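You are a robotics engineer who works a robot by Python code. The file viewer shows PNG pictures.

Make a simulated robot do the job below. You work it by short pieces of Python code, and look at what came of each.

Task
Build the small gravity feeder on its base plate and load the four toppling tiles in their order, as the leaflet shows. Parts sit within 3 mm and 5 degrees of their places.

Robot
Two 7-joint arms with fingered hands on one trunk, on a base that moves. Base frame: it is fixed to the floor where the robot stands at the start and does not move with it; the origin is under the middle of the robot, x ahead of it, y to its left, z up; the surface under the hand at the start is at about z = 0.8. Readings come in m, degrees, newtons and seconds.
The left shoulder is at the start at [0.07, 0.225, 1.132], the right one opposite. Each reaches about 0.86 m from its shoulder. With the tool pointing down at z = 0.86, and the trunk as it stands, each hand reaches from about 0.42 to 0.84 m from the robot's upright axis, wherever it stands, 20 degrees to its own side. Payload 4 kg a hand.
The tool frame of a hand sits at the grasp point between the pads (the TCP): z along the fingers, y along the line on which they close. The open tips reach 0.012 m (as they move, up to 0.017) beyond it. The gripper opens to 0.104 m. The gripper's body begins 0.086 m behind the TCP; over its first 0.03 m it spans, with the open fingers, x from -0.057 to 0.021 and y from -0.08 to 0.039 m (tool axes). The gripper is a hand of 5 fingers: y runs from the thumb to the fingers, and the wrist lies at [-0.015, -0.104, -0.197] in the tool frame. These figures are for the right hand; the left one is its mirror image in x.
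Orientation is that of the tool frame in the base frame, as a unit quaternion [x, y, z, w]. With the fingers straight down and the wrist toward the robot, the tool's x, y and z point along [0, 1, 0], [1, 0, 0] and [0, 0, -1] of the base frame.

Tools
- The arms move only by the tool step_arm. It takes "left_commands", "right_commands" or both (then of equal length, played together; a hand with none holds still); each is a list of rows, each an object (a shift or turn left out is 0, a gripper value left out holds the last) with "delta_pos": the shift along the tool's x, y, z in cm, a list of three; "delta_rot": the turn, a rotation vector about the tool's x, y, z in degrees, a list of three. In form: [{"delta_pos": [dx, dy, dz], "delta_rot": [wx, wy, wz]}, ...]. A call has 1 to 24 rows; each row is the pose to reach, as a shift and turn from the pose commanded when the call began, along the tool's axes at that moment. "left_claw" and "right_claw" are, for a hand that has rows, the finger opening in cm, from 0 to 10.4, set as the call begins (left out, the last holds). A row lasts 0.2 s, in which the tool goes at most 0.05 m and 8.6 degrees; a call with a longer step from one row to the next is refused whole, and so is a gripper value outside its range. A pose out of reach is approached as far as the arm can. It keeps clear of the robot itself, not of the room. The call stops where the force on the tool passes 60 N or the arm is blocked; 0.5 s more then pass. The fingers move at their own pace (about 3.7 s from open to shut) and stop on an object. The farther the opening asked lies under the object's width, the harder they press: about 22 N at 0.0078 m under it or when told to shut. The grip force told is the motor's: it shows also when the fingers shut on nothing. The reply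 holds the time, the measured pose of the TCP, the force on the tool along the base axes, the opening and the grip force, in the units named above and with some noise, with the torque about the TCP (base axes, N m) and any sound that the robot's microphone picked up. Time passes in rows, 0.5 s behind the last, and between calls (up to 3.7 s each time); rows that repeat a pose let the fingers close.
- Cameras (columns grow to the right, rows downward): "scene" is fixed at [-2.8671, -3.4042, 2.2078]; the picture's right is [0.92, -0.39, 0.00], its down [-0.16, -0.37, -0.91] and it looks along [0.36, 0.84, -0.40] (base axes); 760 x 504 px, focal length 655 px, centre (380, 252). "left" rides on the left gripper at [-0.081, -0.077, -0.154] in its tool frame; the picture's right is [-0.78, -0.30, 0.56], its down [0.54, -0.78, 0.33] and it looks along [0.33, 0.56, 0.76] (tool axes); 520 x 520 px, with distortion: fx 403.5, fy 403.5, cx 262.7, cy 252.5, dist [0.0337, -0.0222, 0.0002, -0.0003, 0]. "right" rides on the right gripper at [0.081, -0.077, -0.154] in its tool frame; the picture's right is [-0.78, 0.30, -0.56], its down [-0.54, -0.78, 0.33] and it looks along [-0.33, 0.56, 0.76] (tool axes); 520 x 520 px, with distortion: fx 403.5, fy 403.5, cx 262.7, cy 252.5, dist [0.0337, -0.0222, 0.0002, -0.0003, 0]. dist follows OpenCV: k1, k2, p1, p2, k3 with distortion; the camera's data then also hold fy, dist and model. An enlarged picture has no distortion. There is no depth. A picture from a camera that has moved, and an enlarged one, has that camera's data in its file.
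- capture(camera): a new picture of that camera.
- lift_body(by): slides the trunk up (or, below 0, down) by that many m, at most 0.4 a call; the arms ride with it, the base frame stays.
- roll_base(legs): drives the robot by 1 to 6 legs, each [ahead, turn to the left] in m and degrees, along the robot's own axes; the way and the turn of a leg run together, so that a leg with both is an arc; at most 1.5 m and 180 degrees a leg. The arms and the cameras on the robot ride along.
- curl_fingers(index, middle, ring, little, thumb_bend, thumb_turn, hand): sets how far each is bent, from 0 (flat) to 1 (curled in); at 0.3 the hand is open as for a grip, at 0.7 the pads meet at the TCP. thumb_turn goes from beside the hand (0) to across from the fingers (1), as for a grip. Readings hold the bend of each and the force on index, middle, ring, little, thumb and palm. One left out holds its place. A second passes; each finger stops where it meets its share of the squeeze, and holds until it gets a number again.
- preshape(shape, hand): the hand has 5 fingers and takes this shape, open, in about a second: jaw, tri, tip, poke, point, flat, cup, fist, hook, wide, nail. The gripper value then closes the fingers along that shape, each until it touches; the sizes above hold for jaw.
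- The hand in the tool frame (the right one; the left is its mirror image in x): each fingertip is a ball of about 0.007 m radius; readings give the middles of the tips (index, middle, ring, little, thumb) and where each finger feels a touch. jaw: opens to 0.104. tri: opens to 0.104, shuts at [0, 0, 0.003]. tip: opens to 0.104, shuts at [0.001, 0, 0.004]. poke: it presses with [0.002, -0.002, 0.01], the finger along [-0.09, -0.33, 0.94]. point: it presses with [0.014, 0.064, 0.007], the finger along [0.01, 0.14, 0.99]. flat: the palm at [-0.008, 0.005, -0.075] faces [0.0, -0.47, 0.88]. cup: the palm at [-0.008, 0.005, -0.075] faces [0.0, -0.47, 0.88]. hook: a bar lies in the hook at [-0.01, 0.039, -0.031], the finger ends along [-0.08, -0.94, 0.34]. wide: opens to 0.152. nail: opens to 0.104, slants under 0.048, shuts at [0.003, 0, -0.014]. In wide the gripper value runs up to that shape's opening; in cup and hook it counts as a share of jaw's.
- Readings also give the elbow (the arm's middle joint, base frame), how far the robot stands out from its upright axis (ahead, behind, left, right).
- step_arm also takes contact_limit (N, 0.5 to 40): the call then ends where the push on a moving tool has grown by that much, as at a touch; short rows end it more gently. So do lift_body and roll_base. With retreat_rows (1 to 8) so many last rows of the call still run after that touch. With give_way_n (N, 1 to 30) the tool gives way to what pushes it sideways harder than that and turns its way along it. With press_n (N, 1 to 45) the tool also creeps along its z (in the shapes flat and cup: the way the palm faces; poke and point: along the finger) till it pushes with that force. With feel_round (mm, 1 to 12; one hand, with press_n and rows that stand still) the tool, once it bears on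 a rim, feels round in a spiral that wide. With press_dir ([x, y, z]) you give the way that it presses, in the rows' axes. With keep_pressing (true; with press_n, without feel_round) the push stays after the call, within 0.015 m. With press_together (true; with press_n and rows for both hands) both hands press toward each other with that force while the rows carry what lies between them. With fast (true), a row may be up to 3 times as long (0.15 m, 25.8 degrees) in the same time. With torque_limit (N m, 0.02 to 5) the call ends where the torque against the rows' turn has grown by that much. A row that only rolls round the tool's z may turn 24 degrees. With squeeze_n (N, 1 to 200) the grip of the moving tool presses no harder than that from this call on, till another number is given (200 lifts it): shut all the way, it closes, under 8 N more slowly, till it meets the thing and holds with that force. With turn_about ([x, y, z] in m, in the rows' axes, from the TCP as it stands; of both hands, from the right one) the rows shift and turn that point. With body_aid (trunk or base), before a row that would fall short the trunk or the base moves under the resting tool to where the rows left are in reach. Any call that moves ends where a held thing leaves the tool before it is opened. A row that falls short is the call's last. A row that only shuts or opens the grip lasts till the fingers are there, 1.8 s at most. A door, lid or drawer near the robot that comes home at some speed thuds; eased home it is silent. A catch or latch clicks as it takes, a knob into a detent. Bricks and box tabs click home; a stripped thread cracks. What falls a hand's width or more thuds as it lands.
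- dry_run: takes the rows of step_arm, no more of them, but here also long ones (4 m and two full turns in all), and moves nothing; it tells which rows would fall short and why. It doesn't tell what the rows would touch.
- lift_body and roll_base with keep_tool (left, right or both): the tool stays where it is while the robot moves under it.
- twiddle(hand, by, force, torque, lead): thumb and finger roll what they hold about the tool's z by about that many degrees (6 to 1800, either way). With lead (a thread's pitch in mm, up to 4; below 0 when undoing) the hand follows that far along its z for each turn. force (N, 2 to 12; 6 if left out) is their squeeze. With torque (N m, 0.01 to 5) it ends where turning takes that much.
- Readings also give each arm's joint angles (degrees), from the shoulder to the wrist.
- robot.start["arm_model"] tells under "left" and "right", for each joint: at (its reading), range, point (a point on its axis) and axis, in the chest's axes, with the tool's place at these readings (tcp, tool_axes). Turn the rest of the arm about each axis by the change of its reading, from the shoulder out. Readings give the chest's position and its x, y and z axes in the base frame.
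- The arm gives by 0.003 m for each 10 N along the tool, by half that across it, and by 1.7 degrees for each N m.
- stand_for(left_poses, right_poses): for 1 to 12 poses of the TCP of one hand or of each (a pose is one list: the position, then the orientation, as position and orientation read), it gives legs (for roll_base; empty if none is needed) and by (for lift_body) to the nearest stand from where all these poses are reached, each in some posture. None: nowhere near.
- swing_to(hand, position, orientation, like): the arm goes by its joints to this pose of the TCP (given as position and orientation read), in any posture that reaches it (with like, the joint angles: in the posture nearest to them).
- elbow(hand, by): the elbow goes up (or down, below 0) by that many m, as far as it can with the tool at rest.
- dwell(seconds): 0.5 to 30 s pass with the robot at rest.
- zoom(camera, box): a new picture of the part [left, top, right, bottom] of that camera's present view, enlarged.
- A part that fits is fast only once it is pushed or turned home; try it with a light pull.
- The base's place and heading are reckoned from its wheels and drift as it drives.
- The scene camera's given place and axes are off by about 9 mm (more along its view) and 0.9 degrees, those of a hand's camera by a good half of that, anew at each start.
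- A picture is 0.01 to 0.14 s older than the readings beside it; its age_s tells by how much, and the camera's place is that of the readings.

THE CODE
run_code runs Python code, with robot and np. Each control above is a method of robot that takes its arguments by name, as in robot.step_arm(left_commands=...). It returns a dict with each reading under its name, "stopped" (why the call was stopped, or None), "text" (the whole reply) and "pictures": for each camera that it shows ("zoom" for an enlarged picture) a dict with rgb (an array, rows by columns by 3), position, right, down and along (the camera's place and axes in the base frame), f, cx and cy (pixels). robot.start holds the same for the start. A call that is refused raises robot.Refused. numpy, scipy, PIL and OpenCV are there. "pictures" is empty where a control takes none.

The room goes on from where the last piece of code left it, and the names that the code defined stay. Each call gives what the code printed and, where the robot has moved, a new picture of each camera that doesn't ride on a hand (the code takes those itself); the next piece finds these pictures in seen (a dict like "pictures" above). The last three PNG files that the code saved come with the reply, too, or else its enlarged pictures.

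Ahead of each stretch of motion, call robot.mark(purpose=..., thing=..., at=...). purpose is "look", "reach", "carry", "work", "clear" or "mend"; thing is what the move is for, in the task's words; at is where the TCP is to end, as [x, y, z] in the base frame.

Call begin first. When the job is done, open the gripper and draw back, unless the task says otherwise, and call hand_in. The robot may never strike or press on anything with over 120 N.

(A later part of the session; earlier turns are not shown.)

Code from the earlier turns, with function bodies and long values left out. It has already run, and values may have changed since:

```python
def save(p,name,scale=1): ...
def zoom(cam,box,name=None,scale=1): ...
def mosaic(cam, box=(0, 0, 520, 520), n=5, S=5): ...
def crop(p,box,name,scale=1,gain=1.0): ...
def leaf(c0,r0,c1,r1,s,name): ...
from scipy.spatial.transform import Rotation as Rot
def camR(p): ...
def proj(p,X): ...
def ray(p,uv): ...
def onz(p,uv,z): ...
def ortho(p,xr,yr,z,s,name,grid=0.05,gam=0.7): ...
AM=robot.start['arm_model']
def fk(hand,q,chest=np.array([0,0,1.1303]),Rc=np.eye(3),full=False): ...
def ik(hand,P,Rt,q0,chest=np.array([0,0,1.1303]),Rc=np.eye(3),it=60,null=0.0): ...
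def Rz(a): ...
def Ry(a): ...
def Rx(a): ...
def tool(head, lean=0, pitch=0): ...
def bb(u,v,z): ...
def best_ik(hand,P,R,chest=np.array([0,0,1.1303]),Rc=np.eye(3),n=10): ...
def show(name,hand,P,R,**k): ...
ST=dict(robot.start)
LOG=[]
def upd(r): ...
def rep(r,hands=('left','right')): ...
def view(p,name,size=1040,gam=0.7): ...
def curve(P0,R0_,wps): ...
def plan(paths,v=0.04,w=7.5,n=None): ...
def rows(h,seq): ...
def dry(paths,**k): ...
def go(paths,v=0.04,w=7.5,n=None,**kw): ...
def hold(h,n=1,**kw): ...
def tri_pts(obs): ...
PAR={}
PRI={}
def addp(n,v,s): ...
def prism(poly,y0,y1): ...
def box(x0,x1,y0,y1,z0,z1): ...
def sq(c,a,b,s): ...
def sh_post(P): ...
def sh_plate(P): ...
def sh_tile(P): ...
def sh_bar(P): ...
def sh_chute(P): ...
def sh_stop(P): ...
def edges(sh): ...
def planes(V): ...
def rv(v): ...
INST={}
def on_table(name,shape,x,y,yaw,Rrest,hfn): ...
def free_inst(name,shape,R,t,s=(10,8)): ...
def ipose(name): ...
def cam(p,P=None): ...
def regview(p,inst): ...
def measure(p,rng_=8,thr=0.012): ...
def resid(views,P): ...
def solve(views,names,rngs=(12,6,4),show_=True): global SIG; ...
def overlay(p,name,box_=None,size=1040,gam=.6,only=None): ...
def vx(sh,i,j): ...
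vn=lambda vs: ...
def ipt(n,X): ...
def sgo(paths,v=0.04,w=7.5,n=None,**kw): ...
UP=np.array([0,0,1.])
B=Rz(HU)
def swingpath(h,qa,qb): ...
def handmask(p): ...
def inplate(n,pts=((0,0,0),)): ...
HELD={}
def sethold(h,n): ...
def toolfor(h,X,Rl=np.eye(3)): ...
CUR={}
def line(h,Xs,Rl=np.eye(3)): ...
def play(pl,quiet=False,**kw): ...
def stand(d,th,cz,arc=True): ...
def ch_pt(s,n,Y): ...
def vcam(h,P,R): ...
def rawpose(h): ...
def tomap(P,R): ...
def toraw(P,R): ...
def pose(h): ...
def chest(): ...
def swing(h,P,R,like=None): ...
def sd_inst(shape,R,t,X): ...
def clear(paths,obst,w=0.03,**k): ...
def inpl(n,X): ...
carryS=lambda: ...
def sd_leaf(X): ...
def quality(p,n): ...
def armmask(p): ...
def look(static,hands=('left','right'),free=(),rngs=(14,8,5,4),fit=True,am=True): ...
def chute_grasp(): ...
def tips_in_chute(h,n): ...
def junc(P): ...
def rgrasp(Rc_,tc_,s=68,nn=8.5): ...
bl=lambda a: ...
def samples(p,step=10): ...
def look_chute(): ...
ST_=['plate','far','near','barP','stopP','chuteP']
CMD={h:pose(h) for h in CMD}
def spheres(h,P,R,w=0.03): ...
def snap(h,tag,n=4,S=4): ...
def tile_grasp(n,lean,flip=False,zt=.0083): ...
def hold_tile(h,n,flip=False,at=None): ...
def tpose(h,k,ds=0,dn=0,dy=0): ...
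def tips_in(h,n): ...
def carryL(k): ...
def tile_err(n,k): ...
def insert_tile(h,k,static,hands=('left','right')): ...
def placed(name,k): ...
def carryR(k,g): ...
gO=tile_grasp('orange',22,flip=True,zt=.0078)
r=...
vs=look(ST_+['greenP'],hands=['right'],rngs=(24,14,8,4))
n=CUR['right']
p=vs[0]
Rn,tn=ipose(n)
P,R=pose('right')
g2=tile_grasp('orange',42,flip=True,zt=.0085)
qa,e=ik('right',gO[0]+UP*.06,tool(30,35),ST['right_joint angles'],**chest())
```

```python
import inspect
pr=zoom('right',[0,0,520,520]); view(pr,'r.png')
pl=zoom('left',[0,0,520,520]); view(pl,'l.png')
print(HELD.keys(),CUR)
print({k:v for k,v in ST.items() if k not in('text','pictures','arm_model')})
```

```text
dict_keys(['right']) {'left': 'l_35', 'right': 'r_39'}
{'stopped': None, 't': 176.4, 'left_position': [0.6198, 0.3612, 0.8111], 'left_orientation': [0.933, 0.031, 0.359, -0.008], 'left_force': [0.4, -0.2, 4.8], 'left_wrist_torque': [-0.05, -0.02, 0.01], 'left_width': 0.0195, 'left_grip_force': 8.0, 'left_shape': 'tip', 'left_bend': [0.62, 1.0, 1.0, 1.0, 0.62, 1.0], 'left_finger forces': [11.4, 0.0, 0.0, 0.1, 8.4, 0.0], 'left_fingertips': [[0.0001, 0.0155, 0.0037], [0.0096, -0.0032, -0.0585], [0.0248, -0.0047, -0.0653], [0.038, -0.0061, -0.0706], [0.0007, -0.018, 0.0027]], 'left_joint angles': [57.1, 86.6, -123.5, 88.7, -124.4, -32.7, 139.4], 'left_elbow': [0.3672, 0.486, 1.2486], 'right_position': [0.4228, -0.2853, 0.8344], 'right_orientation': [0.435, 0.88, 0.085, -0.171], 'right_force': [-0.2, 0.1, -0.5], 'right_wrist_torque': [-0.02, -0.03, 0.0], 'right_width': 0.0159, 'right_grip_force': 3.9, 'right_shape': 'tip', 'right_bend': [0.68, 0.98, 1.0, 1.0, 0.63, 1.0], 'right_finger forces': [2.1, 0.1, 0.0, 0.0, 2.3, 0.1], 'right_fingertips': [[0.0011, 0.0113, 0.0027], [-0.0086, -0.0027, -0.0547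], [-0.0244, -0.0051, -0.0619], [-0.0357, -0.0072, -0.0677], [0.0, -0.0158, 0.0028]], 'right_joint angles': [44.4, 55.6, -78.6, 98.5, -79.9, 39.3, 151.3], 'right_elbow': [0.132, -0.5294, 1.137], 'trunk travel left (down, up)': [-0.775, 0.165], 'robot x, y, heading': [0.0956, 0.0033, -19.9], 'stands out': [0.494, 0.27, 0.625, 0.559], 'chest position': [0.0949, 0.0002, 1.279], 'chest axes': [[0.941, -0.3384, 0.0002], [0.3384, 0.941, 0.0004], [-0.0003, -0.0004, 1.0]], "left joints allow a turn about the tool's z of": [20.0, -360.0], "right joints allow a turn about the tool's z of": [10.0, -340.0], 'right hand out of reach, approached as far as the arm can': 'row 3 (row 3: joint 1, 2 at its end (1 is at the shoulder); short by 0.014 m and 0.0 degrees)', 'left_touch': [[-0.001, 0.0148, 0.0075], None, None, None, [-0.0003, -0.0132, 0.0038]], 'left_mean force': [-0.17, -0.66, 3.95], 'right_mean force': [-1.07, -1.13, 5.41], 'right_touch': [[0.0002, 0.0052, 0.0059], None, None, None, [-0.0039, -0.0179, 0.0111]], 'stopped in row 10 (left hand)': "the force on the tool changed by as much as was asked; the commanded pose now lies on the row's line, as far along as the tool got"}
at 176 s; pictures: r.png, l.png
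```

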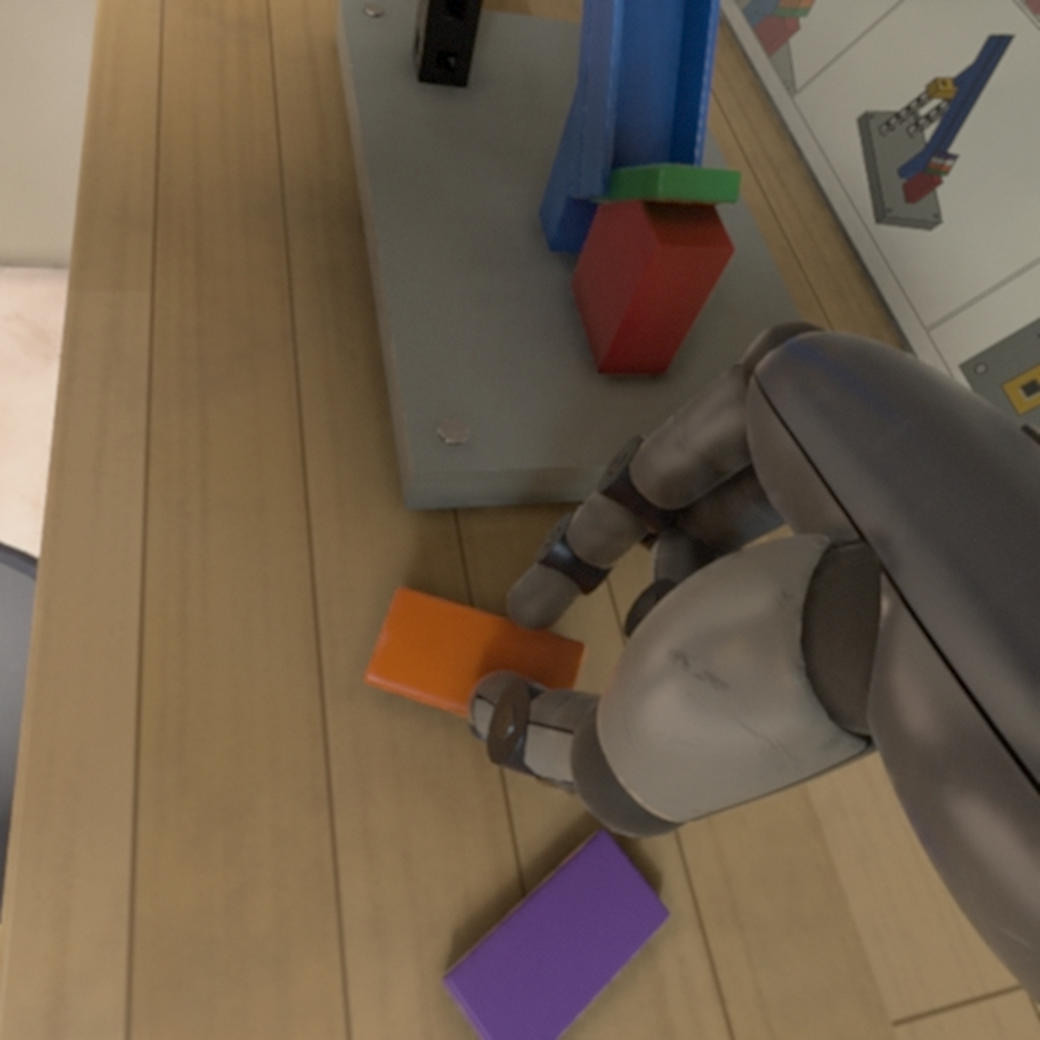

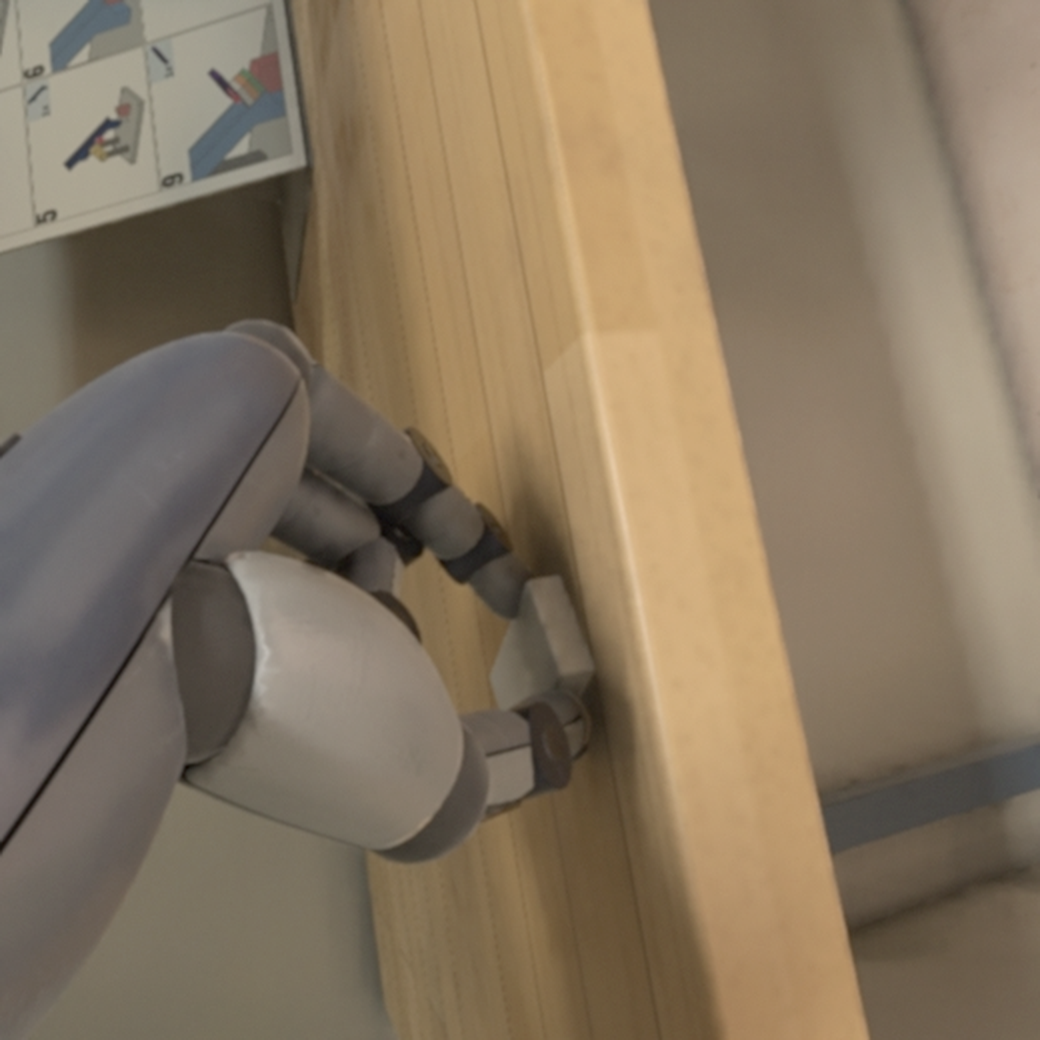

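```python
print(PAR['orange'],PAR['s_tile'],AM['right']['range'])
Ro,to=ipose(CUR['right']); print(CUR,to,Ro.round(2))
g=tile_grasp('orange',42,True,.0075)
hold_tile('right','orange',True,at=g)
tp_=tpose('right',1,8,27); print(B.T@tp_[0],(B.T@tp_[1]).round(2),B.T@g[0])
def dryw(h,wps):
    r=robot.dry_run(**{h+'_commands':rows(h,wps)}); return r['text']
cands={
 'A':[g,(g[0]+UP*.04,g[1]),(bb(.51,-.08,.89),tool(0,45)),(bb(.52,-.06,.92),tool(-23,40)),(bb(.54,-.04,.93),tool(-23,15)),tp_,tpose('right',1,0,0)],
 'B':[g,(g[0]+UP*.04,g[1]),(bb(.51,-.08,.89),tool(5,35)),(bb(.53,-.05,.92),tool(-20,20)),tp_,tpose('right',1,0,0)],
 'C':[g,(g[0]+UP*.04,g[1]),(bb(.53,-.05,.91),tool(5,20)),tp_,tpose('right',1,0,0)],
 'D':[g,(g[0]+UP*.04,g[1]),(bb(.51,-.08,.89),tool(10,55)),(bb(.52,-.06,.92),tool(-23,50)),(bb(.54,-.04,.93),tool(-23,20)),tp_,tpose('right',1,0,0)],
}
for k,w in cands.items():
    print(k,dryw('right',w))
    q=np.array(ST['right_joint angles'])
    for i,(P,R) in enumerate(plan({'right':w},w=5)['right']):
        q,e=ik('right',P,R,q,it=30,**chest())
        if i%4==0: print('    ',i,q.round(),round(e,4))
    print('    ',q.round(),round(e,4))
HELD.clear()
clear({'right':[g]},ST_+['purple'],w=.04)
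```

```text
[ 416.3642 -275.3216  127.4453] [48.0956 23.8712  7.7244] [[-66.0, 170.0], [-23.0, 147.0], [-147.0, 147.0], [2.0, 144.0], [-164.0, 164.0], [-115.0, 115.0], [-172.0, 172.0]]
{'left': 'l_35', 'right': 'r_39'} [ 0.4141 -0.2799  0.8179] [[ 0.63  0.76 -0.18]
 [-0.77  0.64  0.02]
 [ 0.13  0.13  0.98]]
[0.5568 0.0108 0.9104] [[ 0.    1.    0.  ]
 [ 1.   -0.    0.03]
 [ 0.03  0.   -1.  ]] [ 0.503  -0.0935  0.8099]
A every row is in reach
right fingertips at the last pose, as now bent (base frame): [[0.532, -0.201, 0.884], [0.515, -0.206, 0.941], [0.506, -0.22, 0.948], [0.5, -0.23, 0.953], [0.507, -0.191, 0.884]]
     0 [ 44.  55. -78.  97. -77.  40. 150.] 0.0
     4 [ 40.  46. -73.  76. -56.  57. 135.] 0.0
     8 [ 39.  57. -72.  94. -56.  43. 150.] 0.0
     12 [ 39.  64. -77. 106. -63.  19. 171.] 0.0
     16 [  90.   57. -141.  121.  -34.  -24.  169.] 0.0
     20 [ 101.   42. -147.  129.   -3.  -47.  153.] 0.0
     24 [ 108.   18. -145.  123.   28.  -56.  142.] 0.0
     [ 102.    5. -143.  112.   38.  -59.  140.] 0.0
B every row is in reach
right fingertips at the last pose, as now bent (base frame): [[0.532, -0.201, 0.884], [0.515, -0.206, 0.941], [0.506, -0.22, 0.948], [0.5, -0.23, 0.953], [0.507, -0.191, 0.884]]
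     0 [ 44.  55. -78.  97. -78.  40. 150.] 0.0
     4 [ 40.  46. -73.  77. -57.  56. 135.] 0.0
     8 [ 42.  58. -74.  96. -61.  41. 154.] 0.0
     12 [  84.   59. -130.  111.  -57.    1.  172.] 0.0
     16 [ 100.   48. -147.  124.   -8.  -31.  143.] 0.0
     20 [ 103.   27. -144.  125.   19.  -56.  141.] 0.0
     24 [ 100.    8. -140.  112.   37.  -61.  137.] 0.0
     [ 100.    8. -140.  112.   37.  -61.  137.] 0.0
C every row is in reach
right fingertips at the last pose, as now bent (base frame): [[0.532, -0.201, 0.884], [0.515, -0.206, 0.941], [0.506, -0.22, 0.948], [0.5, -0.23, 0.953], [0.507, -0.191, 0.884]]
     0 [ 44.  55. -78.  97. -78.  40. 150.] 0.0
     4 [ 40.  46. -73.  76. -57.  56. 135.] 0.0
     8 [ 47.  58. -77. 100. -70.  41. 162.] 0.0001
     12 [ 101.   45. -147.  111.  -51.   -5.  172.] 0.0192
     16 [ 102.   33. -144.  122.   12.  -40.  128.] 0.0
     20 [ 102.   15. -139.  118.   36.  -61.  133.] 0.0
     [  98.   10. -138.  112.   37.  -63.  134.] 0.0
D every row is in reach
right fingertips at the last pose, as now bent (base frame): [[0.532, -0.201, 0.884], [0.515, -0.206, 0.941], [0.506, -0.22, 0.948], [0.5, -0.23, 0.953], [0.507, -0.191, 0.884]]
     0 [ 44.  55. -78.  97. -77.  40. 150.] 0.0
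     4 [ 40.  46. -73.  76. -57.  56. 135.] 0.0
     8 [ 39.  55. -70.  88. -50.  49. 146.] 0.0
     12 [ 33.  60. -68.  98. -44.  32. 155.] 0.0
     16 [ 48.  67. -93. 113. -48.  -1. 172.] 0.0
     20 [  78.   60. -126.  125.  -18.  -34.  152.] 0.0001
     24 [  95.   44. -135.  128.   11.  -50.  135.] 0.0
     28 [  98.   20. -133.  118.   35.  -65.  128.] 0.0
     [  94.   14. -133.  112.   35.  -66.  128.] 0.0
right 5 rows {'table': (-1.4, 4, 2), 'plate': (18.0, 4, 3), 'stopP': (52.6, 0, 5), 'purple': (7.9, 4, 15)} q [ 40.  46. -73.  76. -56.  57. 135.]
at 176 s; pictures: scene
```

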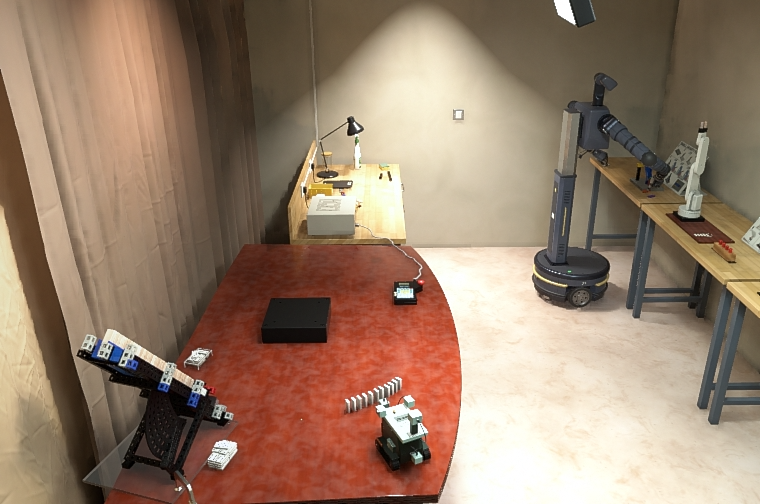

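```python
P,R=CMD['right']
robot.mark(purpose='mend',thing='orange tile',at=(P-UP*.014).tolist())
r=play({'right':[(P-UP*d,R) for d in (.004,.009,.012,.0138)]},contact_limit=3)
print(ST['right_fingertips'],ST['right_touch'])
pr=zoom('right',[130,240,360,470]); view(pr,'r.png',800)
```

```text
right err mm [ 0.2 -0.4 -1. ] deg [-0.01 -0.13  0.07] mean F None 
t 177.7 stopped: None
  right joints allow a turn about the tool's z of: [10.0, -340.0]
  robot x, y, heading: [0.0956, 0.0033, -19.9]
  chest position: [0.0949, 0.0002, 1.279]
   right position [0.4243, -0.2856, 0.821];   right force [-0.2, -0.5, -0.4];   right wrist_torque [0.02, 0.03, -0.03];   right width 0.0159;   right grip_force 3.9;   right finger forces [2.3, 0.0, 0.0, 0.1, 2.3, 0.0];   right joint angles [43.2, 54.3, -78.6, 96.1, -79.3, 38.7, 149.2];   right elbow [0.1336, -0.5263, 1.1295];
[[0.0011, 0.0113, 0.0027], [-0.0086, -0.0027, -0.0547], [-0.0244, -0.0051, -0.0619], [-0.0357, -0.0072, -0.0677], [0.0007, -0.0154, 0.0033]] [[0.0, 0.0052, 0.0057], None, None, None, [-0.0043, -0.0181, 0.0114]]
at 178 s; pictures: scene, r.png
```

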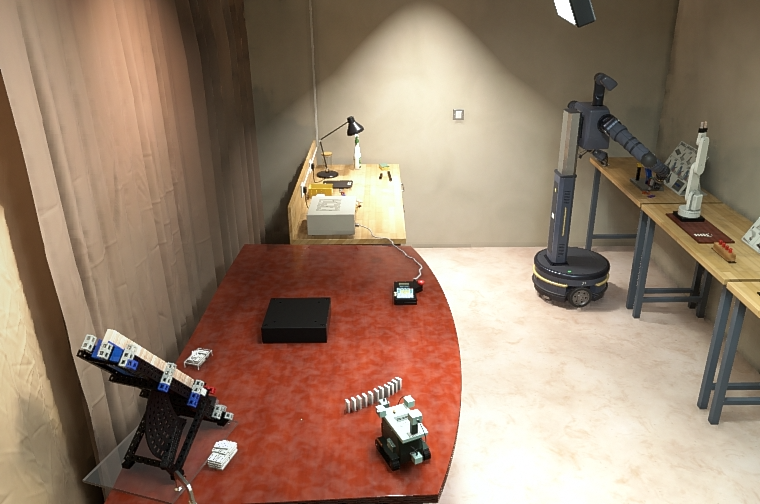

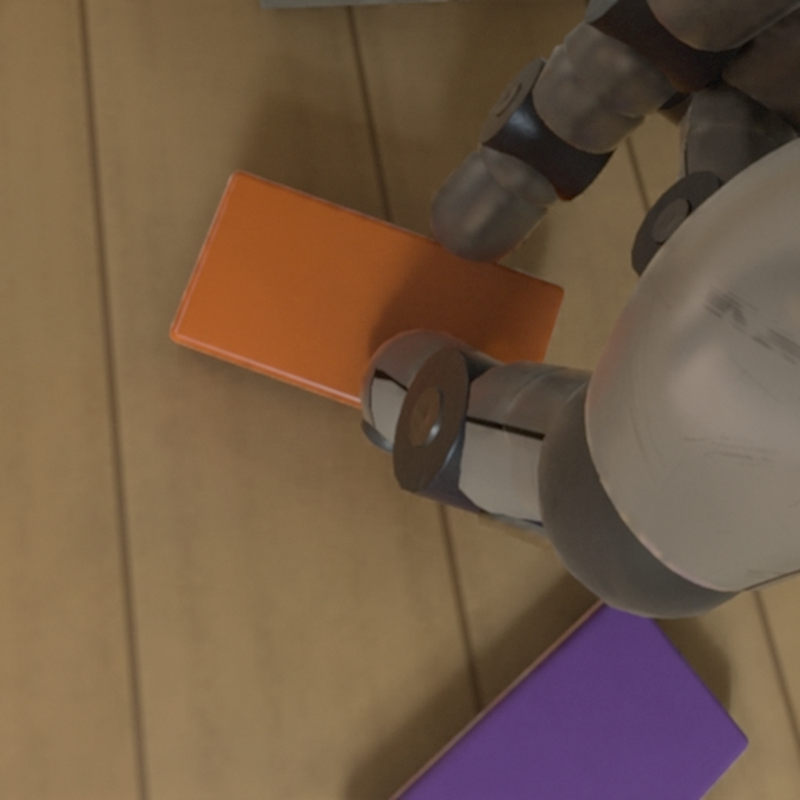

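```python
P,R=CMD['right']
r=play({'right':[(P-UP*d,R) for d in (.002,.004,.0055)]},contact_limit=1.5)
P,R=CMD['right']
R2=tool(37.4,42)
tipc=P+R[:,2]*.0032
P2=tipc-R2[:,2]*.0032; P2[2]=.824
pl=plan({'right':[(P2,R2)]})
r=play({'right':[(P,R)]*4+pl['right']},right_claw=4.0)
HELD.clear()
PAR['orange']=np.array([415.,-279,128.]); PRI['orange']=(PAR['orange'].copy(),PRI['orange'][1])
vs=look(ST_+['greenP'],hands=('right',),free=['orange','purple'],rngs=(30,14,8,5,4))
print(PAR['orange'],PAR['purple'],quality(vs[0],'orange'),quality(vs[0],'purple'))
overlay(vs[0],'o.png')
```

```text
right err mm [-0.2 -0.7  0.8] deg [-0.06  0.02  0.1 ] mean F None CMD RESET
t 178.9 stopped: stopped in row 3 (right hand): the force on the tool changed by as much as was asked; the commanded pose now lies on the row's line, as far along as the tool got
  right joints allow a turn about the tool's z of: [10.0, -340.0]
  robot x, y, heading: [0.0956, 0.0033, -19.9]
  chest position: [0.0933, -0.0004, 1.2793]
  stopped in row 3 (right hand): the force on the tool changed by as much as was asked; the commanded pose now lies on the row's line, as far along as the tool got
   right position [0.4239, -0.2859, 0.8173];   right force [0.8, 0.1, -0.1];   right wrist_torque [-0.01, -0.01, -0.01];   right width 0.0159;   right grip_force 4.0;   right finger forces [2.7, 0.0, 0.0, 0.0, 3.5, 0.1];   right joint angles [43.0, 54.1, -78.6, 95.7, -79.2, 38.6, 148.8];   right elbow [0.1346, -0.5234, 1.13];
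right err mm [0.2 1.  2.5] deg [ 0.22 -0.14  0.  ] mean F None 
t 182.0 stopped: None
  right joints allow a turn about the tool's z of: [20.0, -70.0]
  robot x, y, heading: [0.0956, 0.0033, -19.9]
  chest position: [0.0932, -0.0004, 1.2793]
   right position [0.4247, -0.2857, 0.8265];   right force [-0.1, -0.8, -0.4];   right wrist_torque [-0.03, -0.03, 0.01];   right width 0.0417;   right grip_force 0.1;   right finger forces [0.0, 0.1, 0.0, 0.0, 0.0, 0.1];   right joint angles [40.7, 47.7, -72.5, 78.6, -56.5, 56.7, 136.8];   right elbow [0.156, -0.5054, 1.1058];
view corr [array([-1.  , -0.05, -0.68,  0.18,  0.11, -0.02])]
[ 412.1888 -277.689   129.3251] [ 397.9584 -342.0855 -174.5521] 0.9489795918367347 0.7272727272727273
at 182 s; pictures: scene, o.png
```

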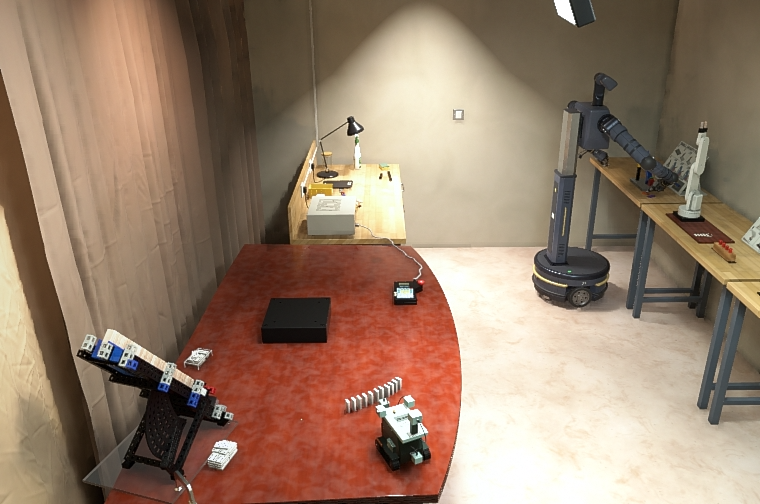

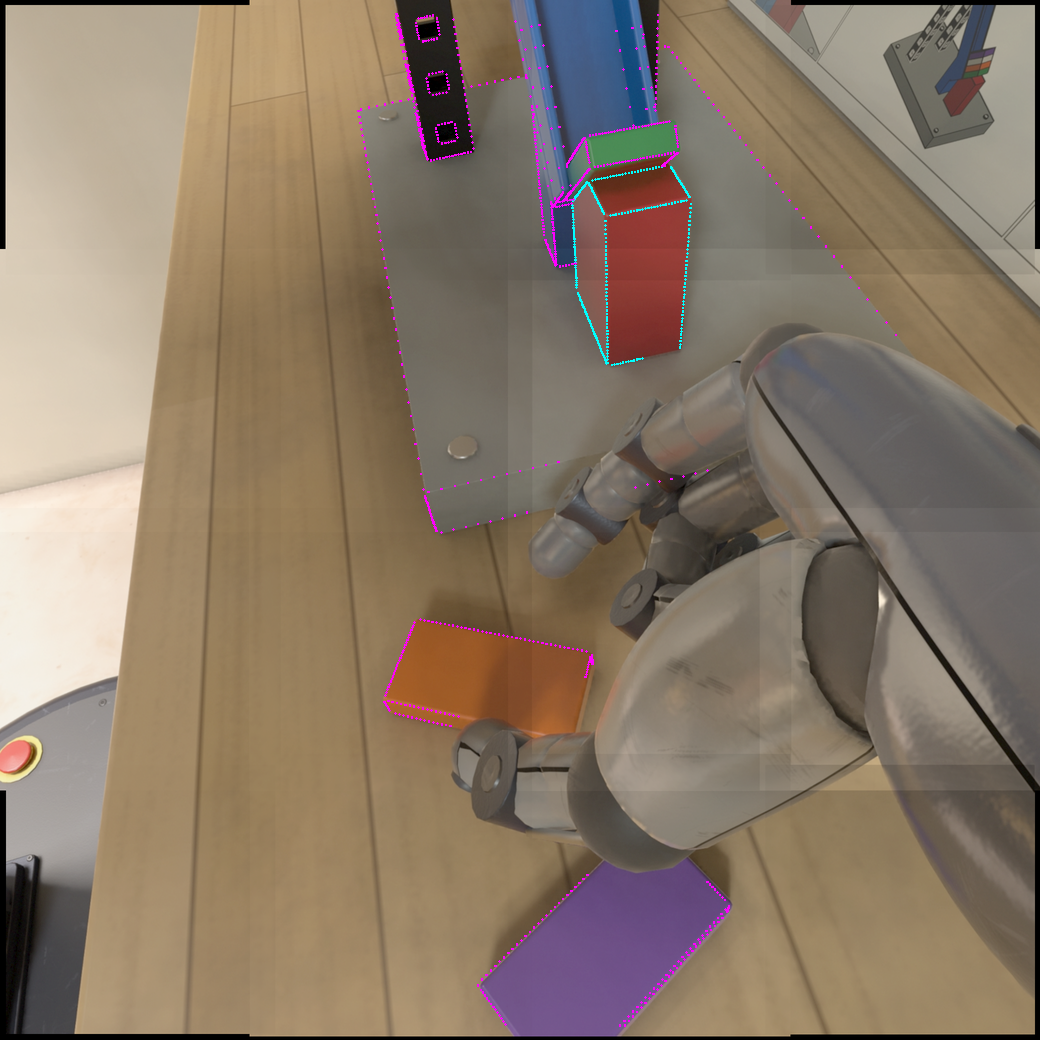

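```python
for L in LOG[-26:]:
    for h in ('left','right'):
        tc=L.get(h+'_touch')
        if tc and L.get(h+'_shape')=='tip':
            ft=np.array(L[h+'_fingertips']); R=Rot.from_quat(L[h+'_orientation']).as_matrix(); P=np.array(L[h+'_position'])
            s=''
            for i in (0,4):
                if tc[i] is not None: s+=' f%d rel %s wz %.4f ballz %.4f F %.1f |'%(i,((np.array(tc[i])-ft[i])*1e3).round(1),(P+R@tc[i])[2],(P+R@ft[i])[2],L[h+'_finger forces'][i])
            if h=='right' or L['t']<177: print(L['t'],h,'w',L[h+'_width'],s)
print(ST['right_fingertips'])
```

```text
151.3 left w 0.0365  f0 rel [-2.5  1.7  8.7] wz 0.8002 ballz 0.8083 F 1.7 | f4 rel [-3.3 -4.7  9.7] wz 0.7996 ballz 0.8090 F 1.6 |
152.8 left w 0.0165  f0 rel [-2.  -4.1  2.7] wz 0.8057 ballz 0.8090 F 10.2 | f4 rel [-0.5  5.2  0.7] wz 0.8085 ballz 0.8093 F 8.5 |
154.5 left w 0.0185  f0 rel [-0.3 -5.7 -1.5] wz 0.8371 ballz 0.8362 F 3.8 | f4 rel [-1.1  6.4  0.8] wz 0.8366 ballz 0.8380 F 3.9 |
159.8 left w 0.0174  f0 rel [-0.4 -4.8  0. ] wz 0.8994 ballz 0.8997 F 3.8 | f4 rel [-1.5  5.   0. ] wz 0.8998 ballz 0.8996 F 3.5 |
160.5 left w 0.0171  f0 rel [-0.4 -5.   0.5] wz 0.8942 ballz 0.8947 F 3.7 | f4 rel [-0.4  5.9  1.3] wz 0.8954 ballz 0.8968 F 3.7 |
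162.3 left w 0.0171  f0 rel [-0.5 -4.6  0.7] wz 0.8790 ballz 0.8797 F 3.9 | f4 rel [-1.5  6.3  1. ] wz 0.8806 ballz 0.8818 F 3.7 |
173.2 left w 0.0414  f0 rel [-2.6  1.2  9.3] wz 0.8009 ballz 0.8095 F 0.7 | f4 rel [-3.1 -3.7  9.3] wz 0.8011 ballz 0.8100 F 2.4 |
173.2 right w 0.04  f4 rel [-6.4 -3.1  9.8] wz 0.7988 ballz 0.8103 F 5.4 |
174.9 left w 0.019  f0 rel [-1.1 -0.9  1.6] wz 0.8066 ballz 0.8085 F 11.0 | f4 rel [-1.   5.6  0.9] wz 0.8081 ballz 0.8094 F 8.4 |
174.9 right w 0.0196  f0 rel [-1.2 -5.6  0.2] wz 0.8085 ballz 0.8092 F 6.7 | f4 rel [-3.4  2.3  4. ] wz 0.8052 ballz 0.8102 F 10.7 |
176.4 left w 0.0195  f0 rel [-1.1 -0.7  3.8] wz 0.8050 ballz 0.8085 F 11.4 | f4 rel [-1.   4.8  1.1] wz 0.8080 ballz 0.8094 F 8.4 |
176.4 right w 0.0159  f0 rel [-0.9 -6.1  3.2] wz 0.8290 ballz 0.8323 F 2.1 | f4 rel [-3.9 -2.1  8.3] wz 0.8226 ballz 0.8318 F 2.3 |
177.7 right w 0.0159  f0 rel [-1.1 -6.1  3. ] wz 0.8157 ballz 0.8189 F 2.3 | f4 rel [-5.  -2.7  8.1] wz 0.8088 ballz 0.8182 F 2.3 |
178.9 right w 0.0159  f0 rel [-0.1 -5.   2. ] wz 0.8133 ballz 0.8152 F 2.7 | f4 rel [-4.3 -0.4  8.3] wz 0.8065 ballz 0.8158 F 3.5 |
[[0.0001, 0.0272, 0.0043], [-0.0081, -0.0025, -0.0475], [-0.0244, -0.0065, -0.0554], [-0.0373, -0.0082, -0.062], [0.0003, -0.028, 0.0032]]
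at 182 s; pictures: none, as the robot has not moved
```

```python
HELD.clear()
gO=tile_grasp('orange',42,False,.0078); preO=(gO[0]+UP*.022,gO[1])
PL,RL=CMD['left']; PR_,RR_=CMD['right']
print(B.T@PL,B.T@gO[0],B.T@PR_)
pathL=[(PL+UP*.035,RL),(bb(.425,.33,.885),tool(-103,42)),(bb(.425,.08,.885),tool(-125,42)),(gO[0]+UP*.045+bb(-.01,.015,0),gO[1]),preO]
pathR=[(PR_+bb(0,-.03,.05),tool(35,35)),(bb(.44,-.27,.93),tool(20,15)),(bb(.36,-.36,.95),tool(10,0))]
clear({'left':pathL,'right':pathR},ST_+['purple','greenP'],w=.04)
dry({'left':pathL,'right':pathR})
# carry check
sv=CMD['left']; qs=ST['left_joint angles']; svr=CMD['right']
hold_tile('left','orange',False,at=gO)
carO=[(gO[0]+UP*.03,gO[1]),(bb(.49,-.07,.885),tool(-105,28)),(bb(.52,-.045,.925),tool(-55,10)),tpose('left',1,8,27)]
print(dryw('left',pathL+[gO]+carO+[tpose('left',1)]))
q=np.array(qs)
for P,R in plan({'left':pathL+[gO]})['left']: q,e=ik('left',P,R,q,it=30,**chest())
print(q.round(),e)
CMD['left']=gO; ST['left_joint angles']=q; CMD['right']=pathR[-1]
try: clear({'left':carO},ST_+['purple','greenP'],w=.02,v=.03)
finally: CMD['left']=sv; ST['left_joint angles']=qs; CMD['right']=svr; HELD.clear()
```

```text
[0.4246 0.5773 0.8097] [ 0.4769 -0.0849  0.8102] [ 0.5029 -0.0941  0.824 ]
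left 21 rows {'table': (10.5, 0, 0), 'plate': (16.5, 20, 15), 'purple': (40.8, 20, 0)} q [  73.    7. -128.   98.  -15.  -21.   37.]
right 21 rows {'table': (18.5, 0, 2), 'plate': (25.8, 0, 0), 'stopP': (57.2, 0, 3), 'purple': (23.6, 0, 2)} q [ 45. 120. -96. 131. -55.   9. 120.]
21 rows: every row is in reach
left fingertips at the last pose, as now bent (base frame): [[0.395, -0.28, 0.832], [0.388, -0.242, 0.882], [0.394, -0.247, 0.898], [0.399, -0.249, 0.911], [0.421, -0.257, 0.833]]
right fingertips at the last pose, as now bent (base frame): [[0.214, -0.467, 0.947], [0.185, -0.48, 0.998], [0.184, -0.497, 1.006], [0.185, -0.51, 1.013], [0.159, -0.477, 0.948]]
every row is in reach
left fingertips at the last pose, as now bent (base frame): [[0.537, -0.203, 0.887], [0.523, -0.189, 0.946], [0.527, -0.174, 0.953], [0.53, -0.162, 0.96], [0.505, -0.189, 0.887]]
[  70.    7. -127.   94.  -18.  -20.   37.] 2.563242199788713e-06
left 20 rows {'table': (8.0, 0, 0), 'plate': (13.0, 0, 15), 'stopP': (18.2, 17, 33), 'chuteP': (9.9, 19, 29), 'purple': (24.3, 0, 33), 'greenP': (3.1, 17, 33)} q [  71.   10. -102.  102.   31.  -85.   97.]
at 182 s; pictures: scene
```

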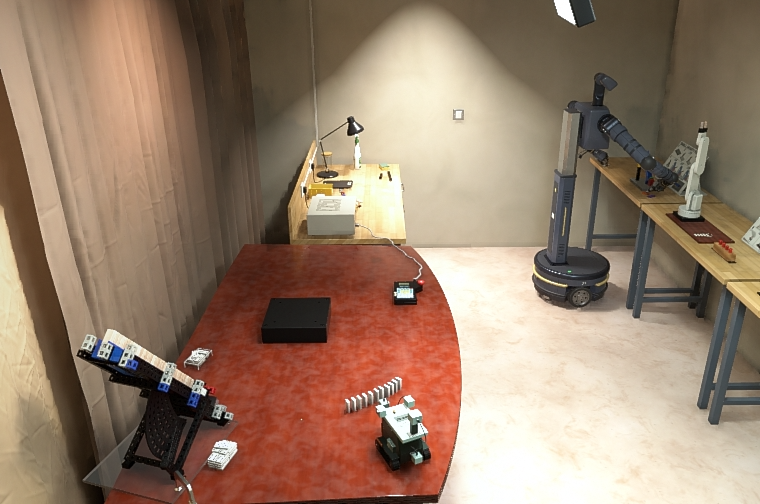

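```python
pathR=[(PR_+bb(0,-.03,.05),tool(35,35)),(bb(.48,-.32,.95),tool(25,12))]
X,r_=spheres('left',*gO,.04); print('plate at grasp',(sd_inst(INST['plate'][0],*ipose('plate'),X)-r_).min())
clear({'left':pathL,'right':pathR},ST_+['purple','greenP'],w=.04)
d=dry({'left':pathL,'right':pathR})
assert 'every row is in reach' in d['text']
robot.mark(purpose='mend',thing='orange tile',at=preO[0].tolist())
pl=plan({'left':pathL,'right':pathR})
pl={'left':[CMD['left']]*3+pl['left'],'right':pl['right']+[pl['right'][-1]]*3}
r=play(pl,left_claw=4.0)
vs=look(ST_+['greenP'],free=['orange','purple'])
print(PAR['orange'],PAR['purple'],[quality(p,'orange') for p in vs])
overlay(vs[0],'l.png'); overlay(vs[1],'r.png')
```

```text
plate at grasp 0.0002457809443516309
left 21 rows {'table': (10.5, 0, 0), 'plate': (16.5, 20, 15), 'purple': (40.8, 20, 0)} q [  73.    7. -128.   98.  -15.  -21.   37.]
right 21 rows {'table': (17.3, 0, 2), 'plate': (25.0, 0, 0), 'stopP': (56.9, 0, 3), 'purple': (23.5, 0, 2)} q [ 41.  94. -70. 109. -55.  39. 128.]
21 rows: every row is in reach
left fingertips at the last pose, as now bent (base frame): [[0.395, -0.28, 0.832], [0.388, -0.242, 0.882], [0.394, -0.247, 0.898], [0.399, -0.249, 0.911], [0.421, -0.257, 0.833]]
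right fingertips at the last pose, as now bent (base frame): [[0.337, -0.471, 0.947], [0.318, -0.501, 0.995], [0.321, -0.518, 1.0], [0.326, -0.531, 1.004], [0.287, -0.495, 0.948]]
left err mm [ 0.1 -0.4  4.5] deg [-0.36 -0.35  0.28] mean F None 
right err mm [-0.4  1.6  0.2] deg [ 0.06 -0.05 -0.19] mean F None 
t 187.3 stopped: None
  left joints allow a turn about the tool's z of: [40.0, -110.0]
  right joints allow a turn about the tool's z of: [20.0, -330.0]
  robot x, y, heading: [0.0956, 0.0033, -19.9]
  chest position: [0.0933, -0.0006, 1.2794]
   left position [0.4044, -0.2683, 0.8367];   left force [0.4, 0.7, 0.0];   left wrist_torque [-0.02, -0.02, 0.01];   left width 0.0415;   left grip_force 0.0;   left finger forces [0.1, 0.0, 0.0, 0.0, 0.0, 0.0];   left joint angles [68.8, 10.6, -121.6, 98.9, -3.9, -20.9, 20.1];   left elbow [0.5353, 0.1312, 1.1521];
   right position [0.3132, -0.4832, 0.9502];   right force [0.1, -0.4, 0.1];   right wrist_torque [-0.02, 0.01, -0.02];   right width 0.0417;   right grip_force 0.0;   right finger forces [0.1, 0.1, 0.1, 0.0, 0.0, 0.0];   right joint angles [40.5, 94.9, -69.7, 109.5, -54.2, 39.1, 128.3];   right elbow [-0.0281, -0.5451, 1.2909];
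view corr [array([-0.05, -0.51,  0.13,  0.02,  0.05, -0.02]), array([-0.02,  0.38, -0.04,  0.07,  0.06,  0.05])]
[ 413.1792 -277.1857  128.8582] [ 399.178  -341.7447 -174.3778] [0.8967391304347826, 0.9714285714285714]
at 187 s; pictures: scene, l.png, r.png
```

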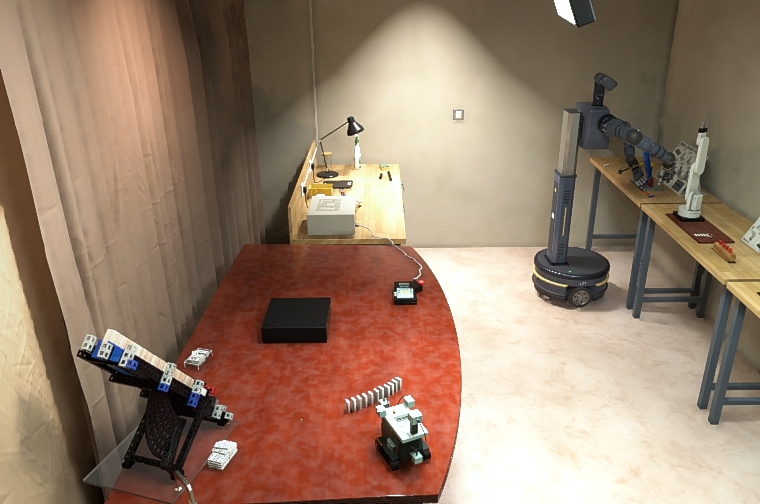

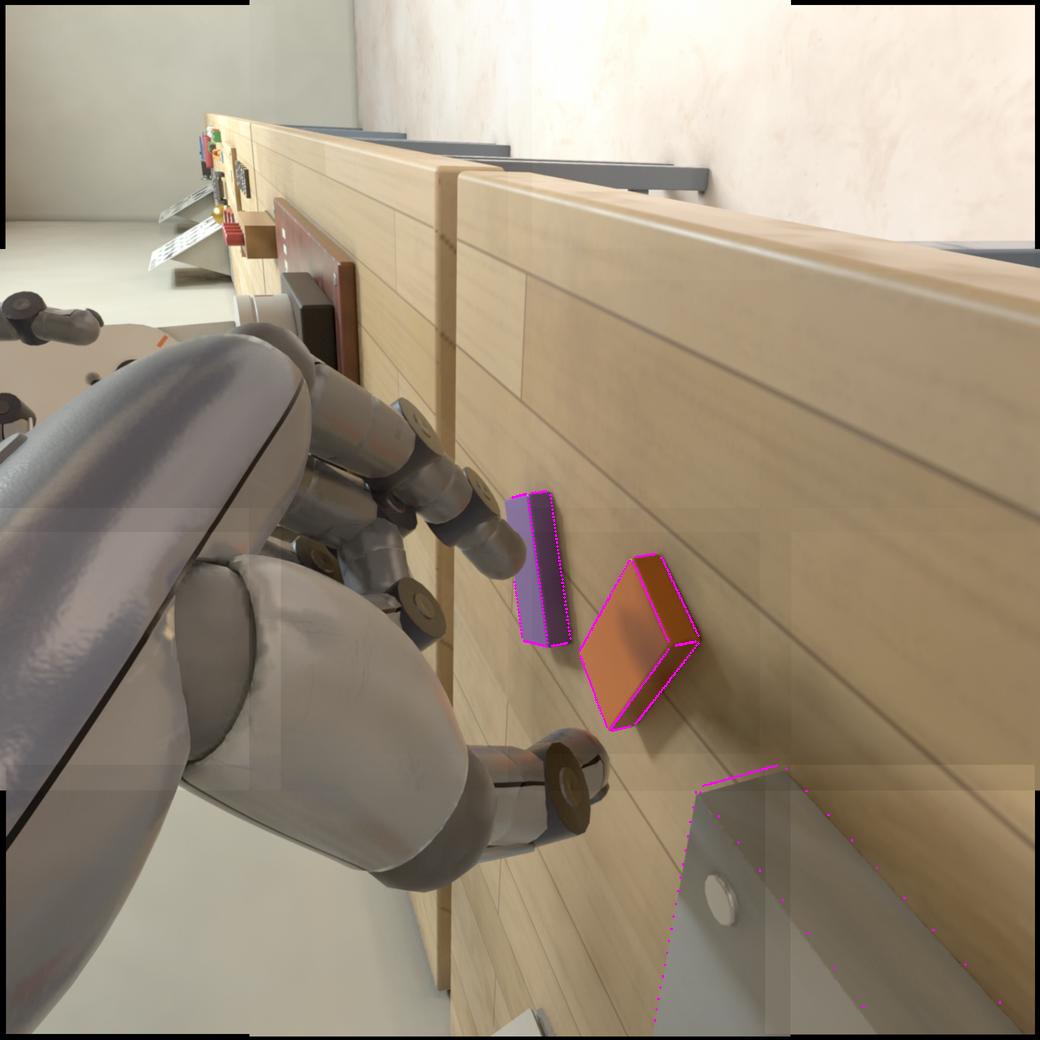

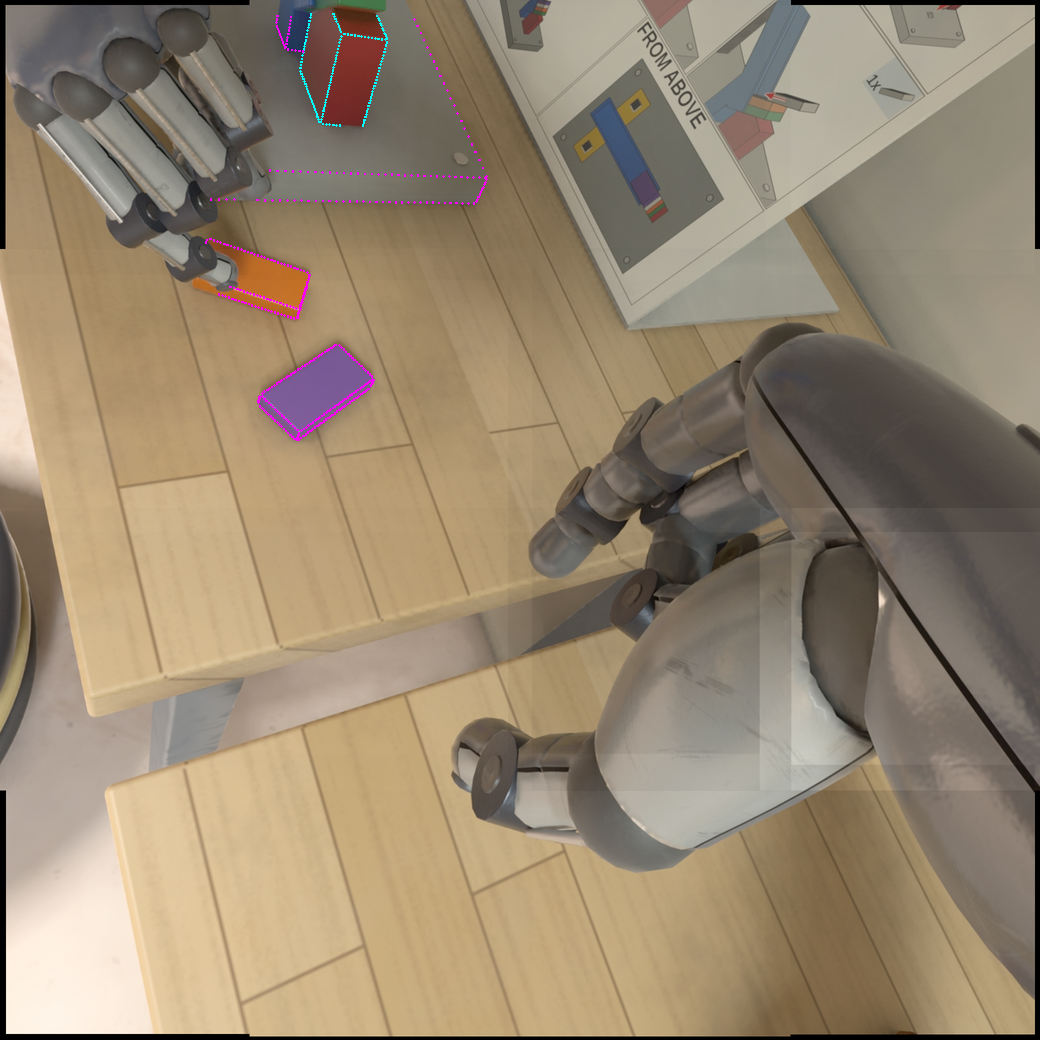

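```python
gO=tile_grasp('orange',42,False,.0072); gO=(gO[0]+gO[1][:,1]*.001,gO[1])
X,r_=spheres('left',*gO,.031); print('plate at grasp',(sd_inst(INST['plate'][0],*ipose('plate'),X)-r_).min())
robot.mark(purpose='reach',thing='orange tile',at=gO[0].tolist())
r=play({'left':[(gO[0]+UP*d,gO[1]) for d in (.019,.014,.009,.005,.0025,.001,0)]},left_claw=3.1,contact_limit=2.5)
def touches(h):
    tc=ST[h+'_touch']; ft=np.array(ST[h+'_fingertips']); P,R=rawpose(h)
    for i in (0,4):
        if tc and tc[i] is not None and ST[h+'_finger forces'][i]>.25: print(' f%d rel %s wz %.4f ballz %.4f F %.1f'%(i,((np.array(tc[i])-ft[i])*1e3).round(1),(P+R@tc[i])[2],(P+R@ft[i])[2],ST[h+'_finger forces'][i]))
        else: print(' f%d free ballz %.4f'%(i,(P+R@ft[i])[2]))
touches('left'); print(tips_in('left','orange'))
view(zoom('left',[160,240,360,440]),'l.png',800)
```

```text
plate at grasp 0.003916537310605487
left err mm [ 1.3 -0.2  3.8] deg [-0.39 -0.31  0.18] mean F None 
t 188.9 stopped: None
  left joints allow a turn about the tool's z of: [40.0, -80.0]
  robot x, y, heading: [0.0956, 0.0033, -19.9]
  chest position: [0.0933, -0.0006, 1.2793]
   left position [0.4059, -0.2682, 0.8134];   left force [0.0, 0.3, -0.8];   left wrist_torque [0.0, 0.0, 0.06];   left width 0.0317;   left grip_force 0.1;   left finger forces [0.1, 0.0, 0.1, 0.0, 0.0, 0.0];   left joint angles [65.0, 10.5, -121.0, 94.7, -6.5, -18.4, 19.2];   left elbow [0.5244, 0.1313, 1.1337];
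 f0 free ballz 0.8104
 f4 free ballz 0.8115
[[  9.2  23.4   6.5]
 [ 10.  -22.2   7.5]]
at 189 s; pictures: scene, l.png
```

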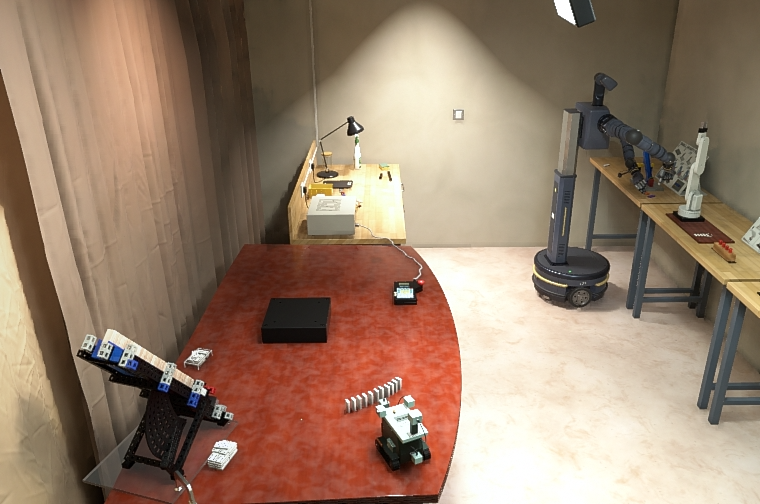

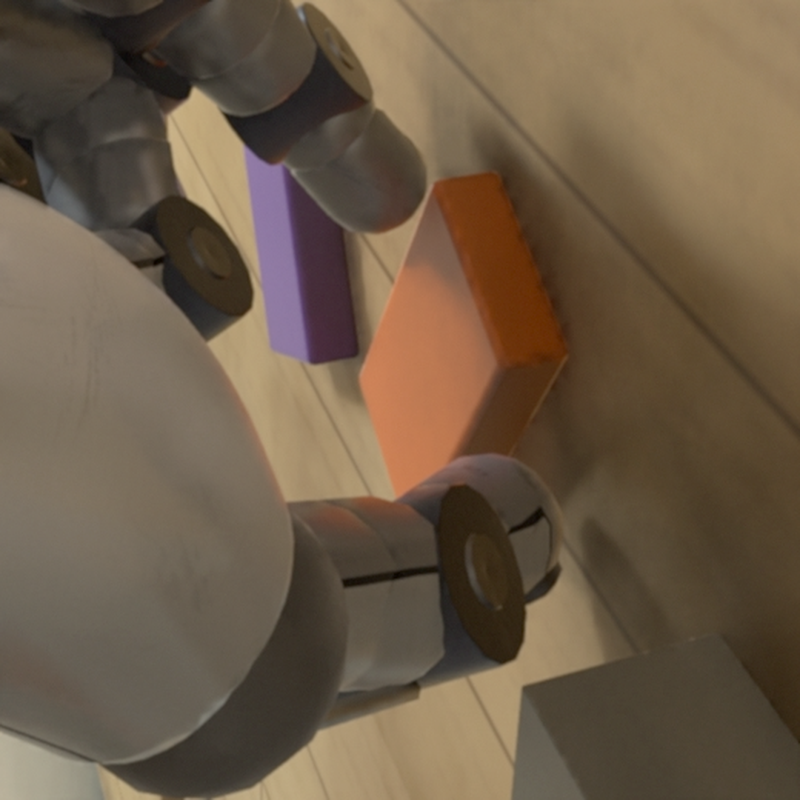

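```python
CMD['left']=pose('left')
g2=(gO[0]+UP*.0006,gO[1])
r=play({'left':[(g2[0]+UP*.0015,g2[1]),(g2[0]+UP*.0006,g2[1]),g2]},contact_limit=3)
touches('left')
F=ST['left_finger forces']
if F[0]+F[4]>1.2:
    r=hold('left',left_claw=0,squeeze_n=8); touches('left'); print(tips_in('left','orange'))
    vs=look(ST_+['greenP'],free=['orange']); print(PAR['orange'],[quality(p,'orange') for p in vs])
    overlay(vs[0],'l.png',only=['orange'],size=800)
```

```text
left err mm [0.1 0.1 1.5] deg [ 0.25 -0.05  0.25] mean F None CMD RESET
t 190.1 stopped: stopped in row 3 (left hand): the force on the tool changed by as much as was asked; the commanded pose now lies on the row's line, as far along as the tool got
  left joints allow a turn about the tool's z of: [40.0, -80.0]
  robot x, y, heading: [0.0956, 0.0033, -19.9]
  chest position: [0.0933, -0.0005, 1.2793]
  stopped in row 3 (left hand): the force on the tool changed by as much as was asked; the commanded pose now lies on the row's line, as far along as the tool got
   left position [0.4047, -0.2679, 0.8117];   left force [-0.7, 0.2, 1.3];   left wrist_torque [0.0, -0.01, -0.01];   left width 0.0318;   left grip_force 0.1;   left finger forces [0.8, 0.1, 0.0, 0.0, 0.2, 0.1];   left joint angles [65.5, 9.9, -121.6, 94.5, -5.5, -18.4, 19.4];   left elbow [0.5233, 0.1244, 1.1341];
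 f0 rel [-2.8  2.4  7.2] wz 0.8013 ballz 0.8085 F 0.8
 f4 free ballz 0.8098
at 190 s; pictures: scene
```

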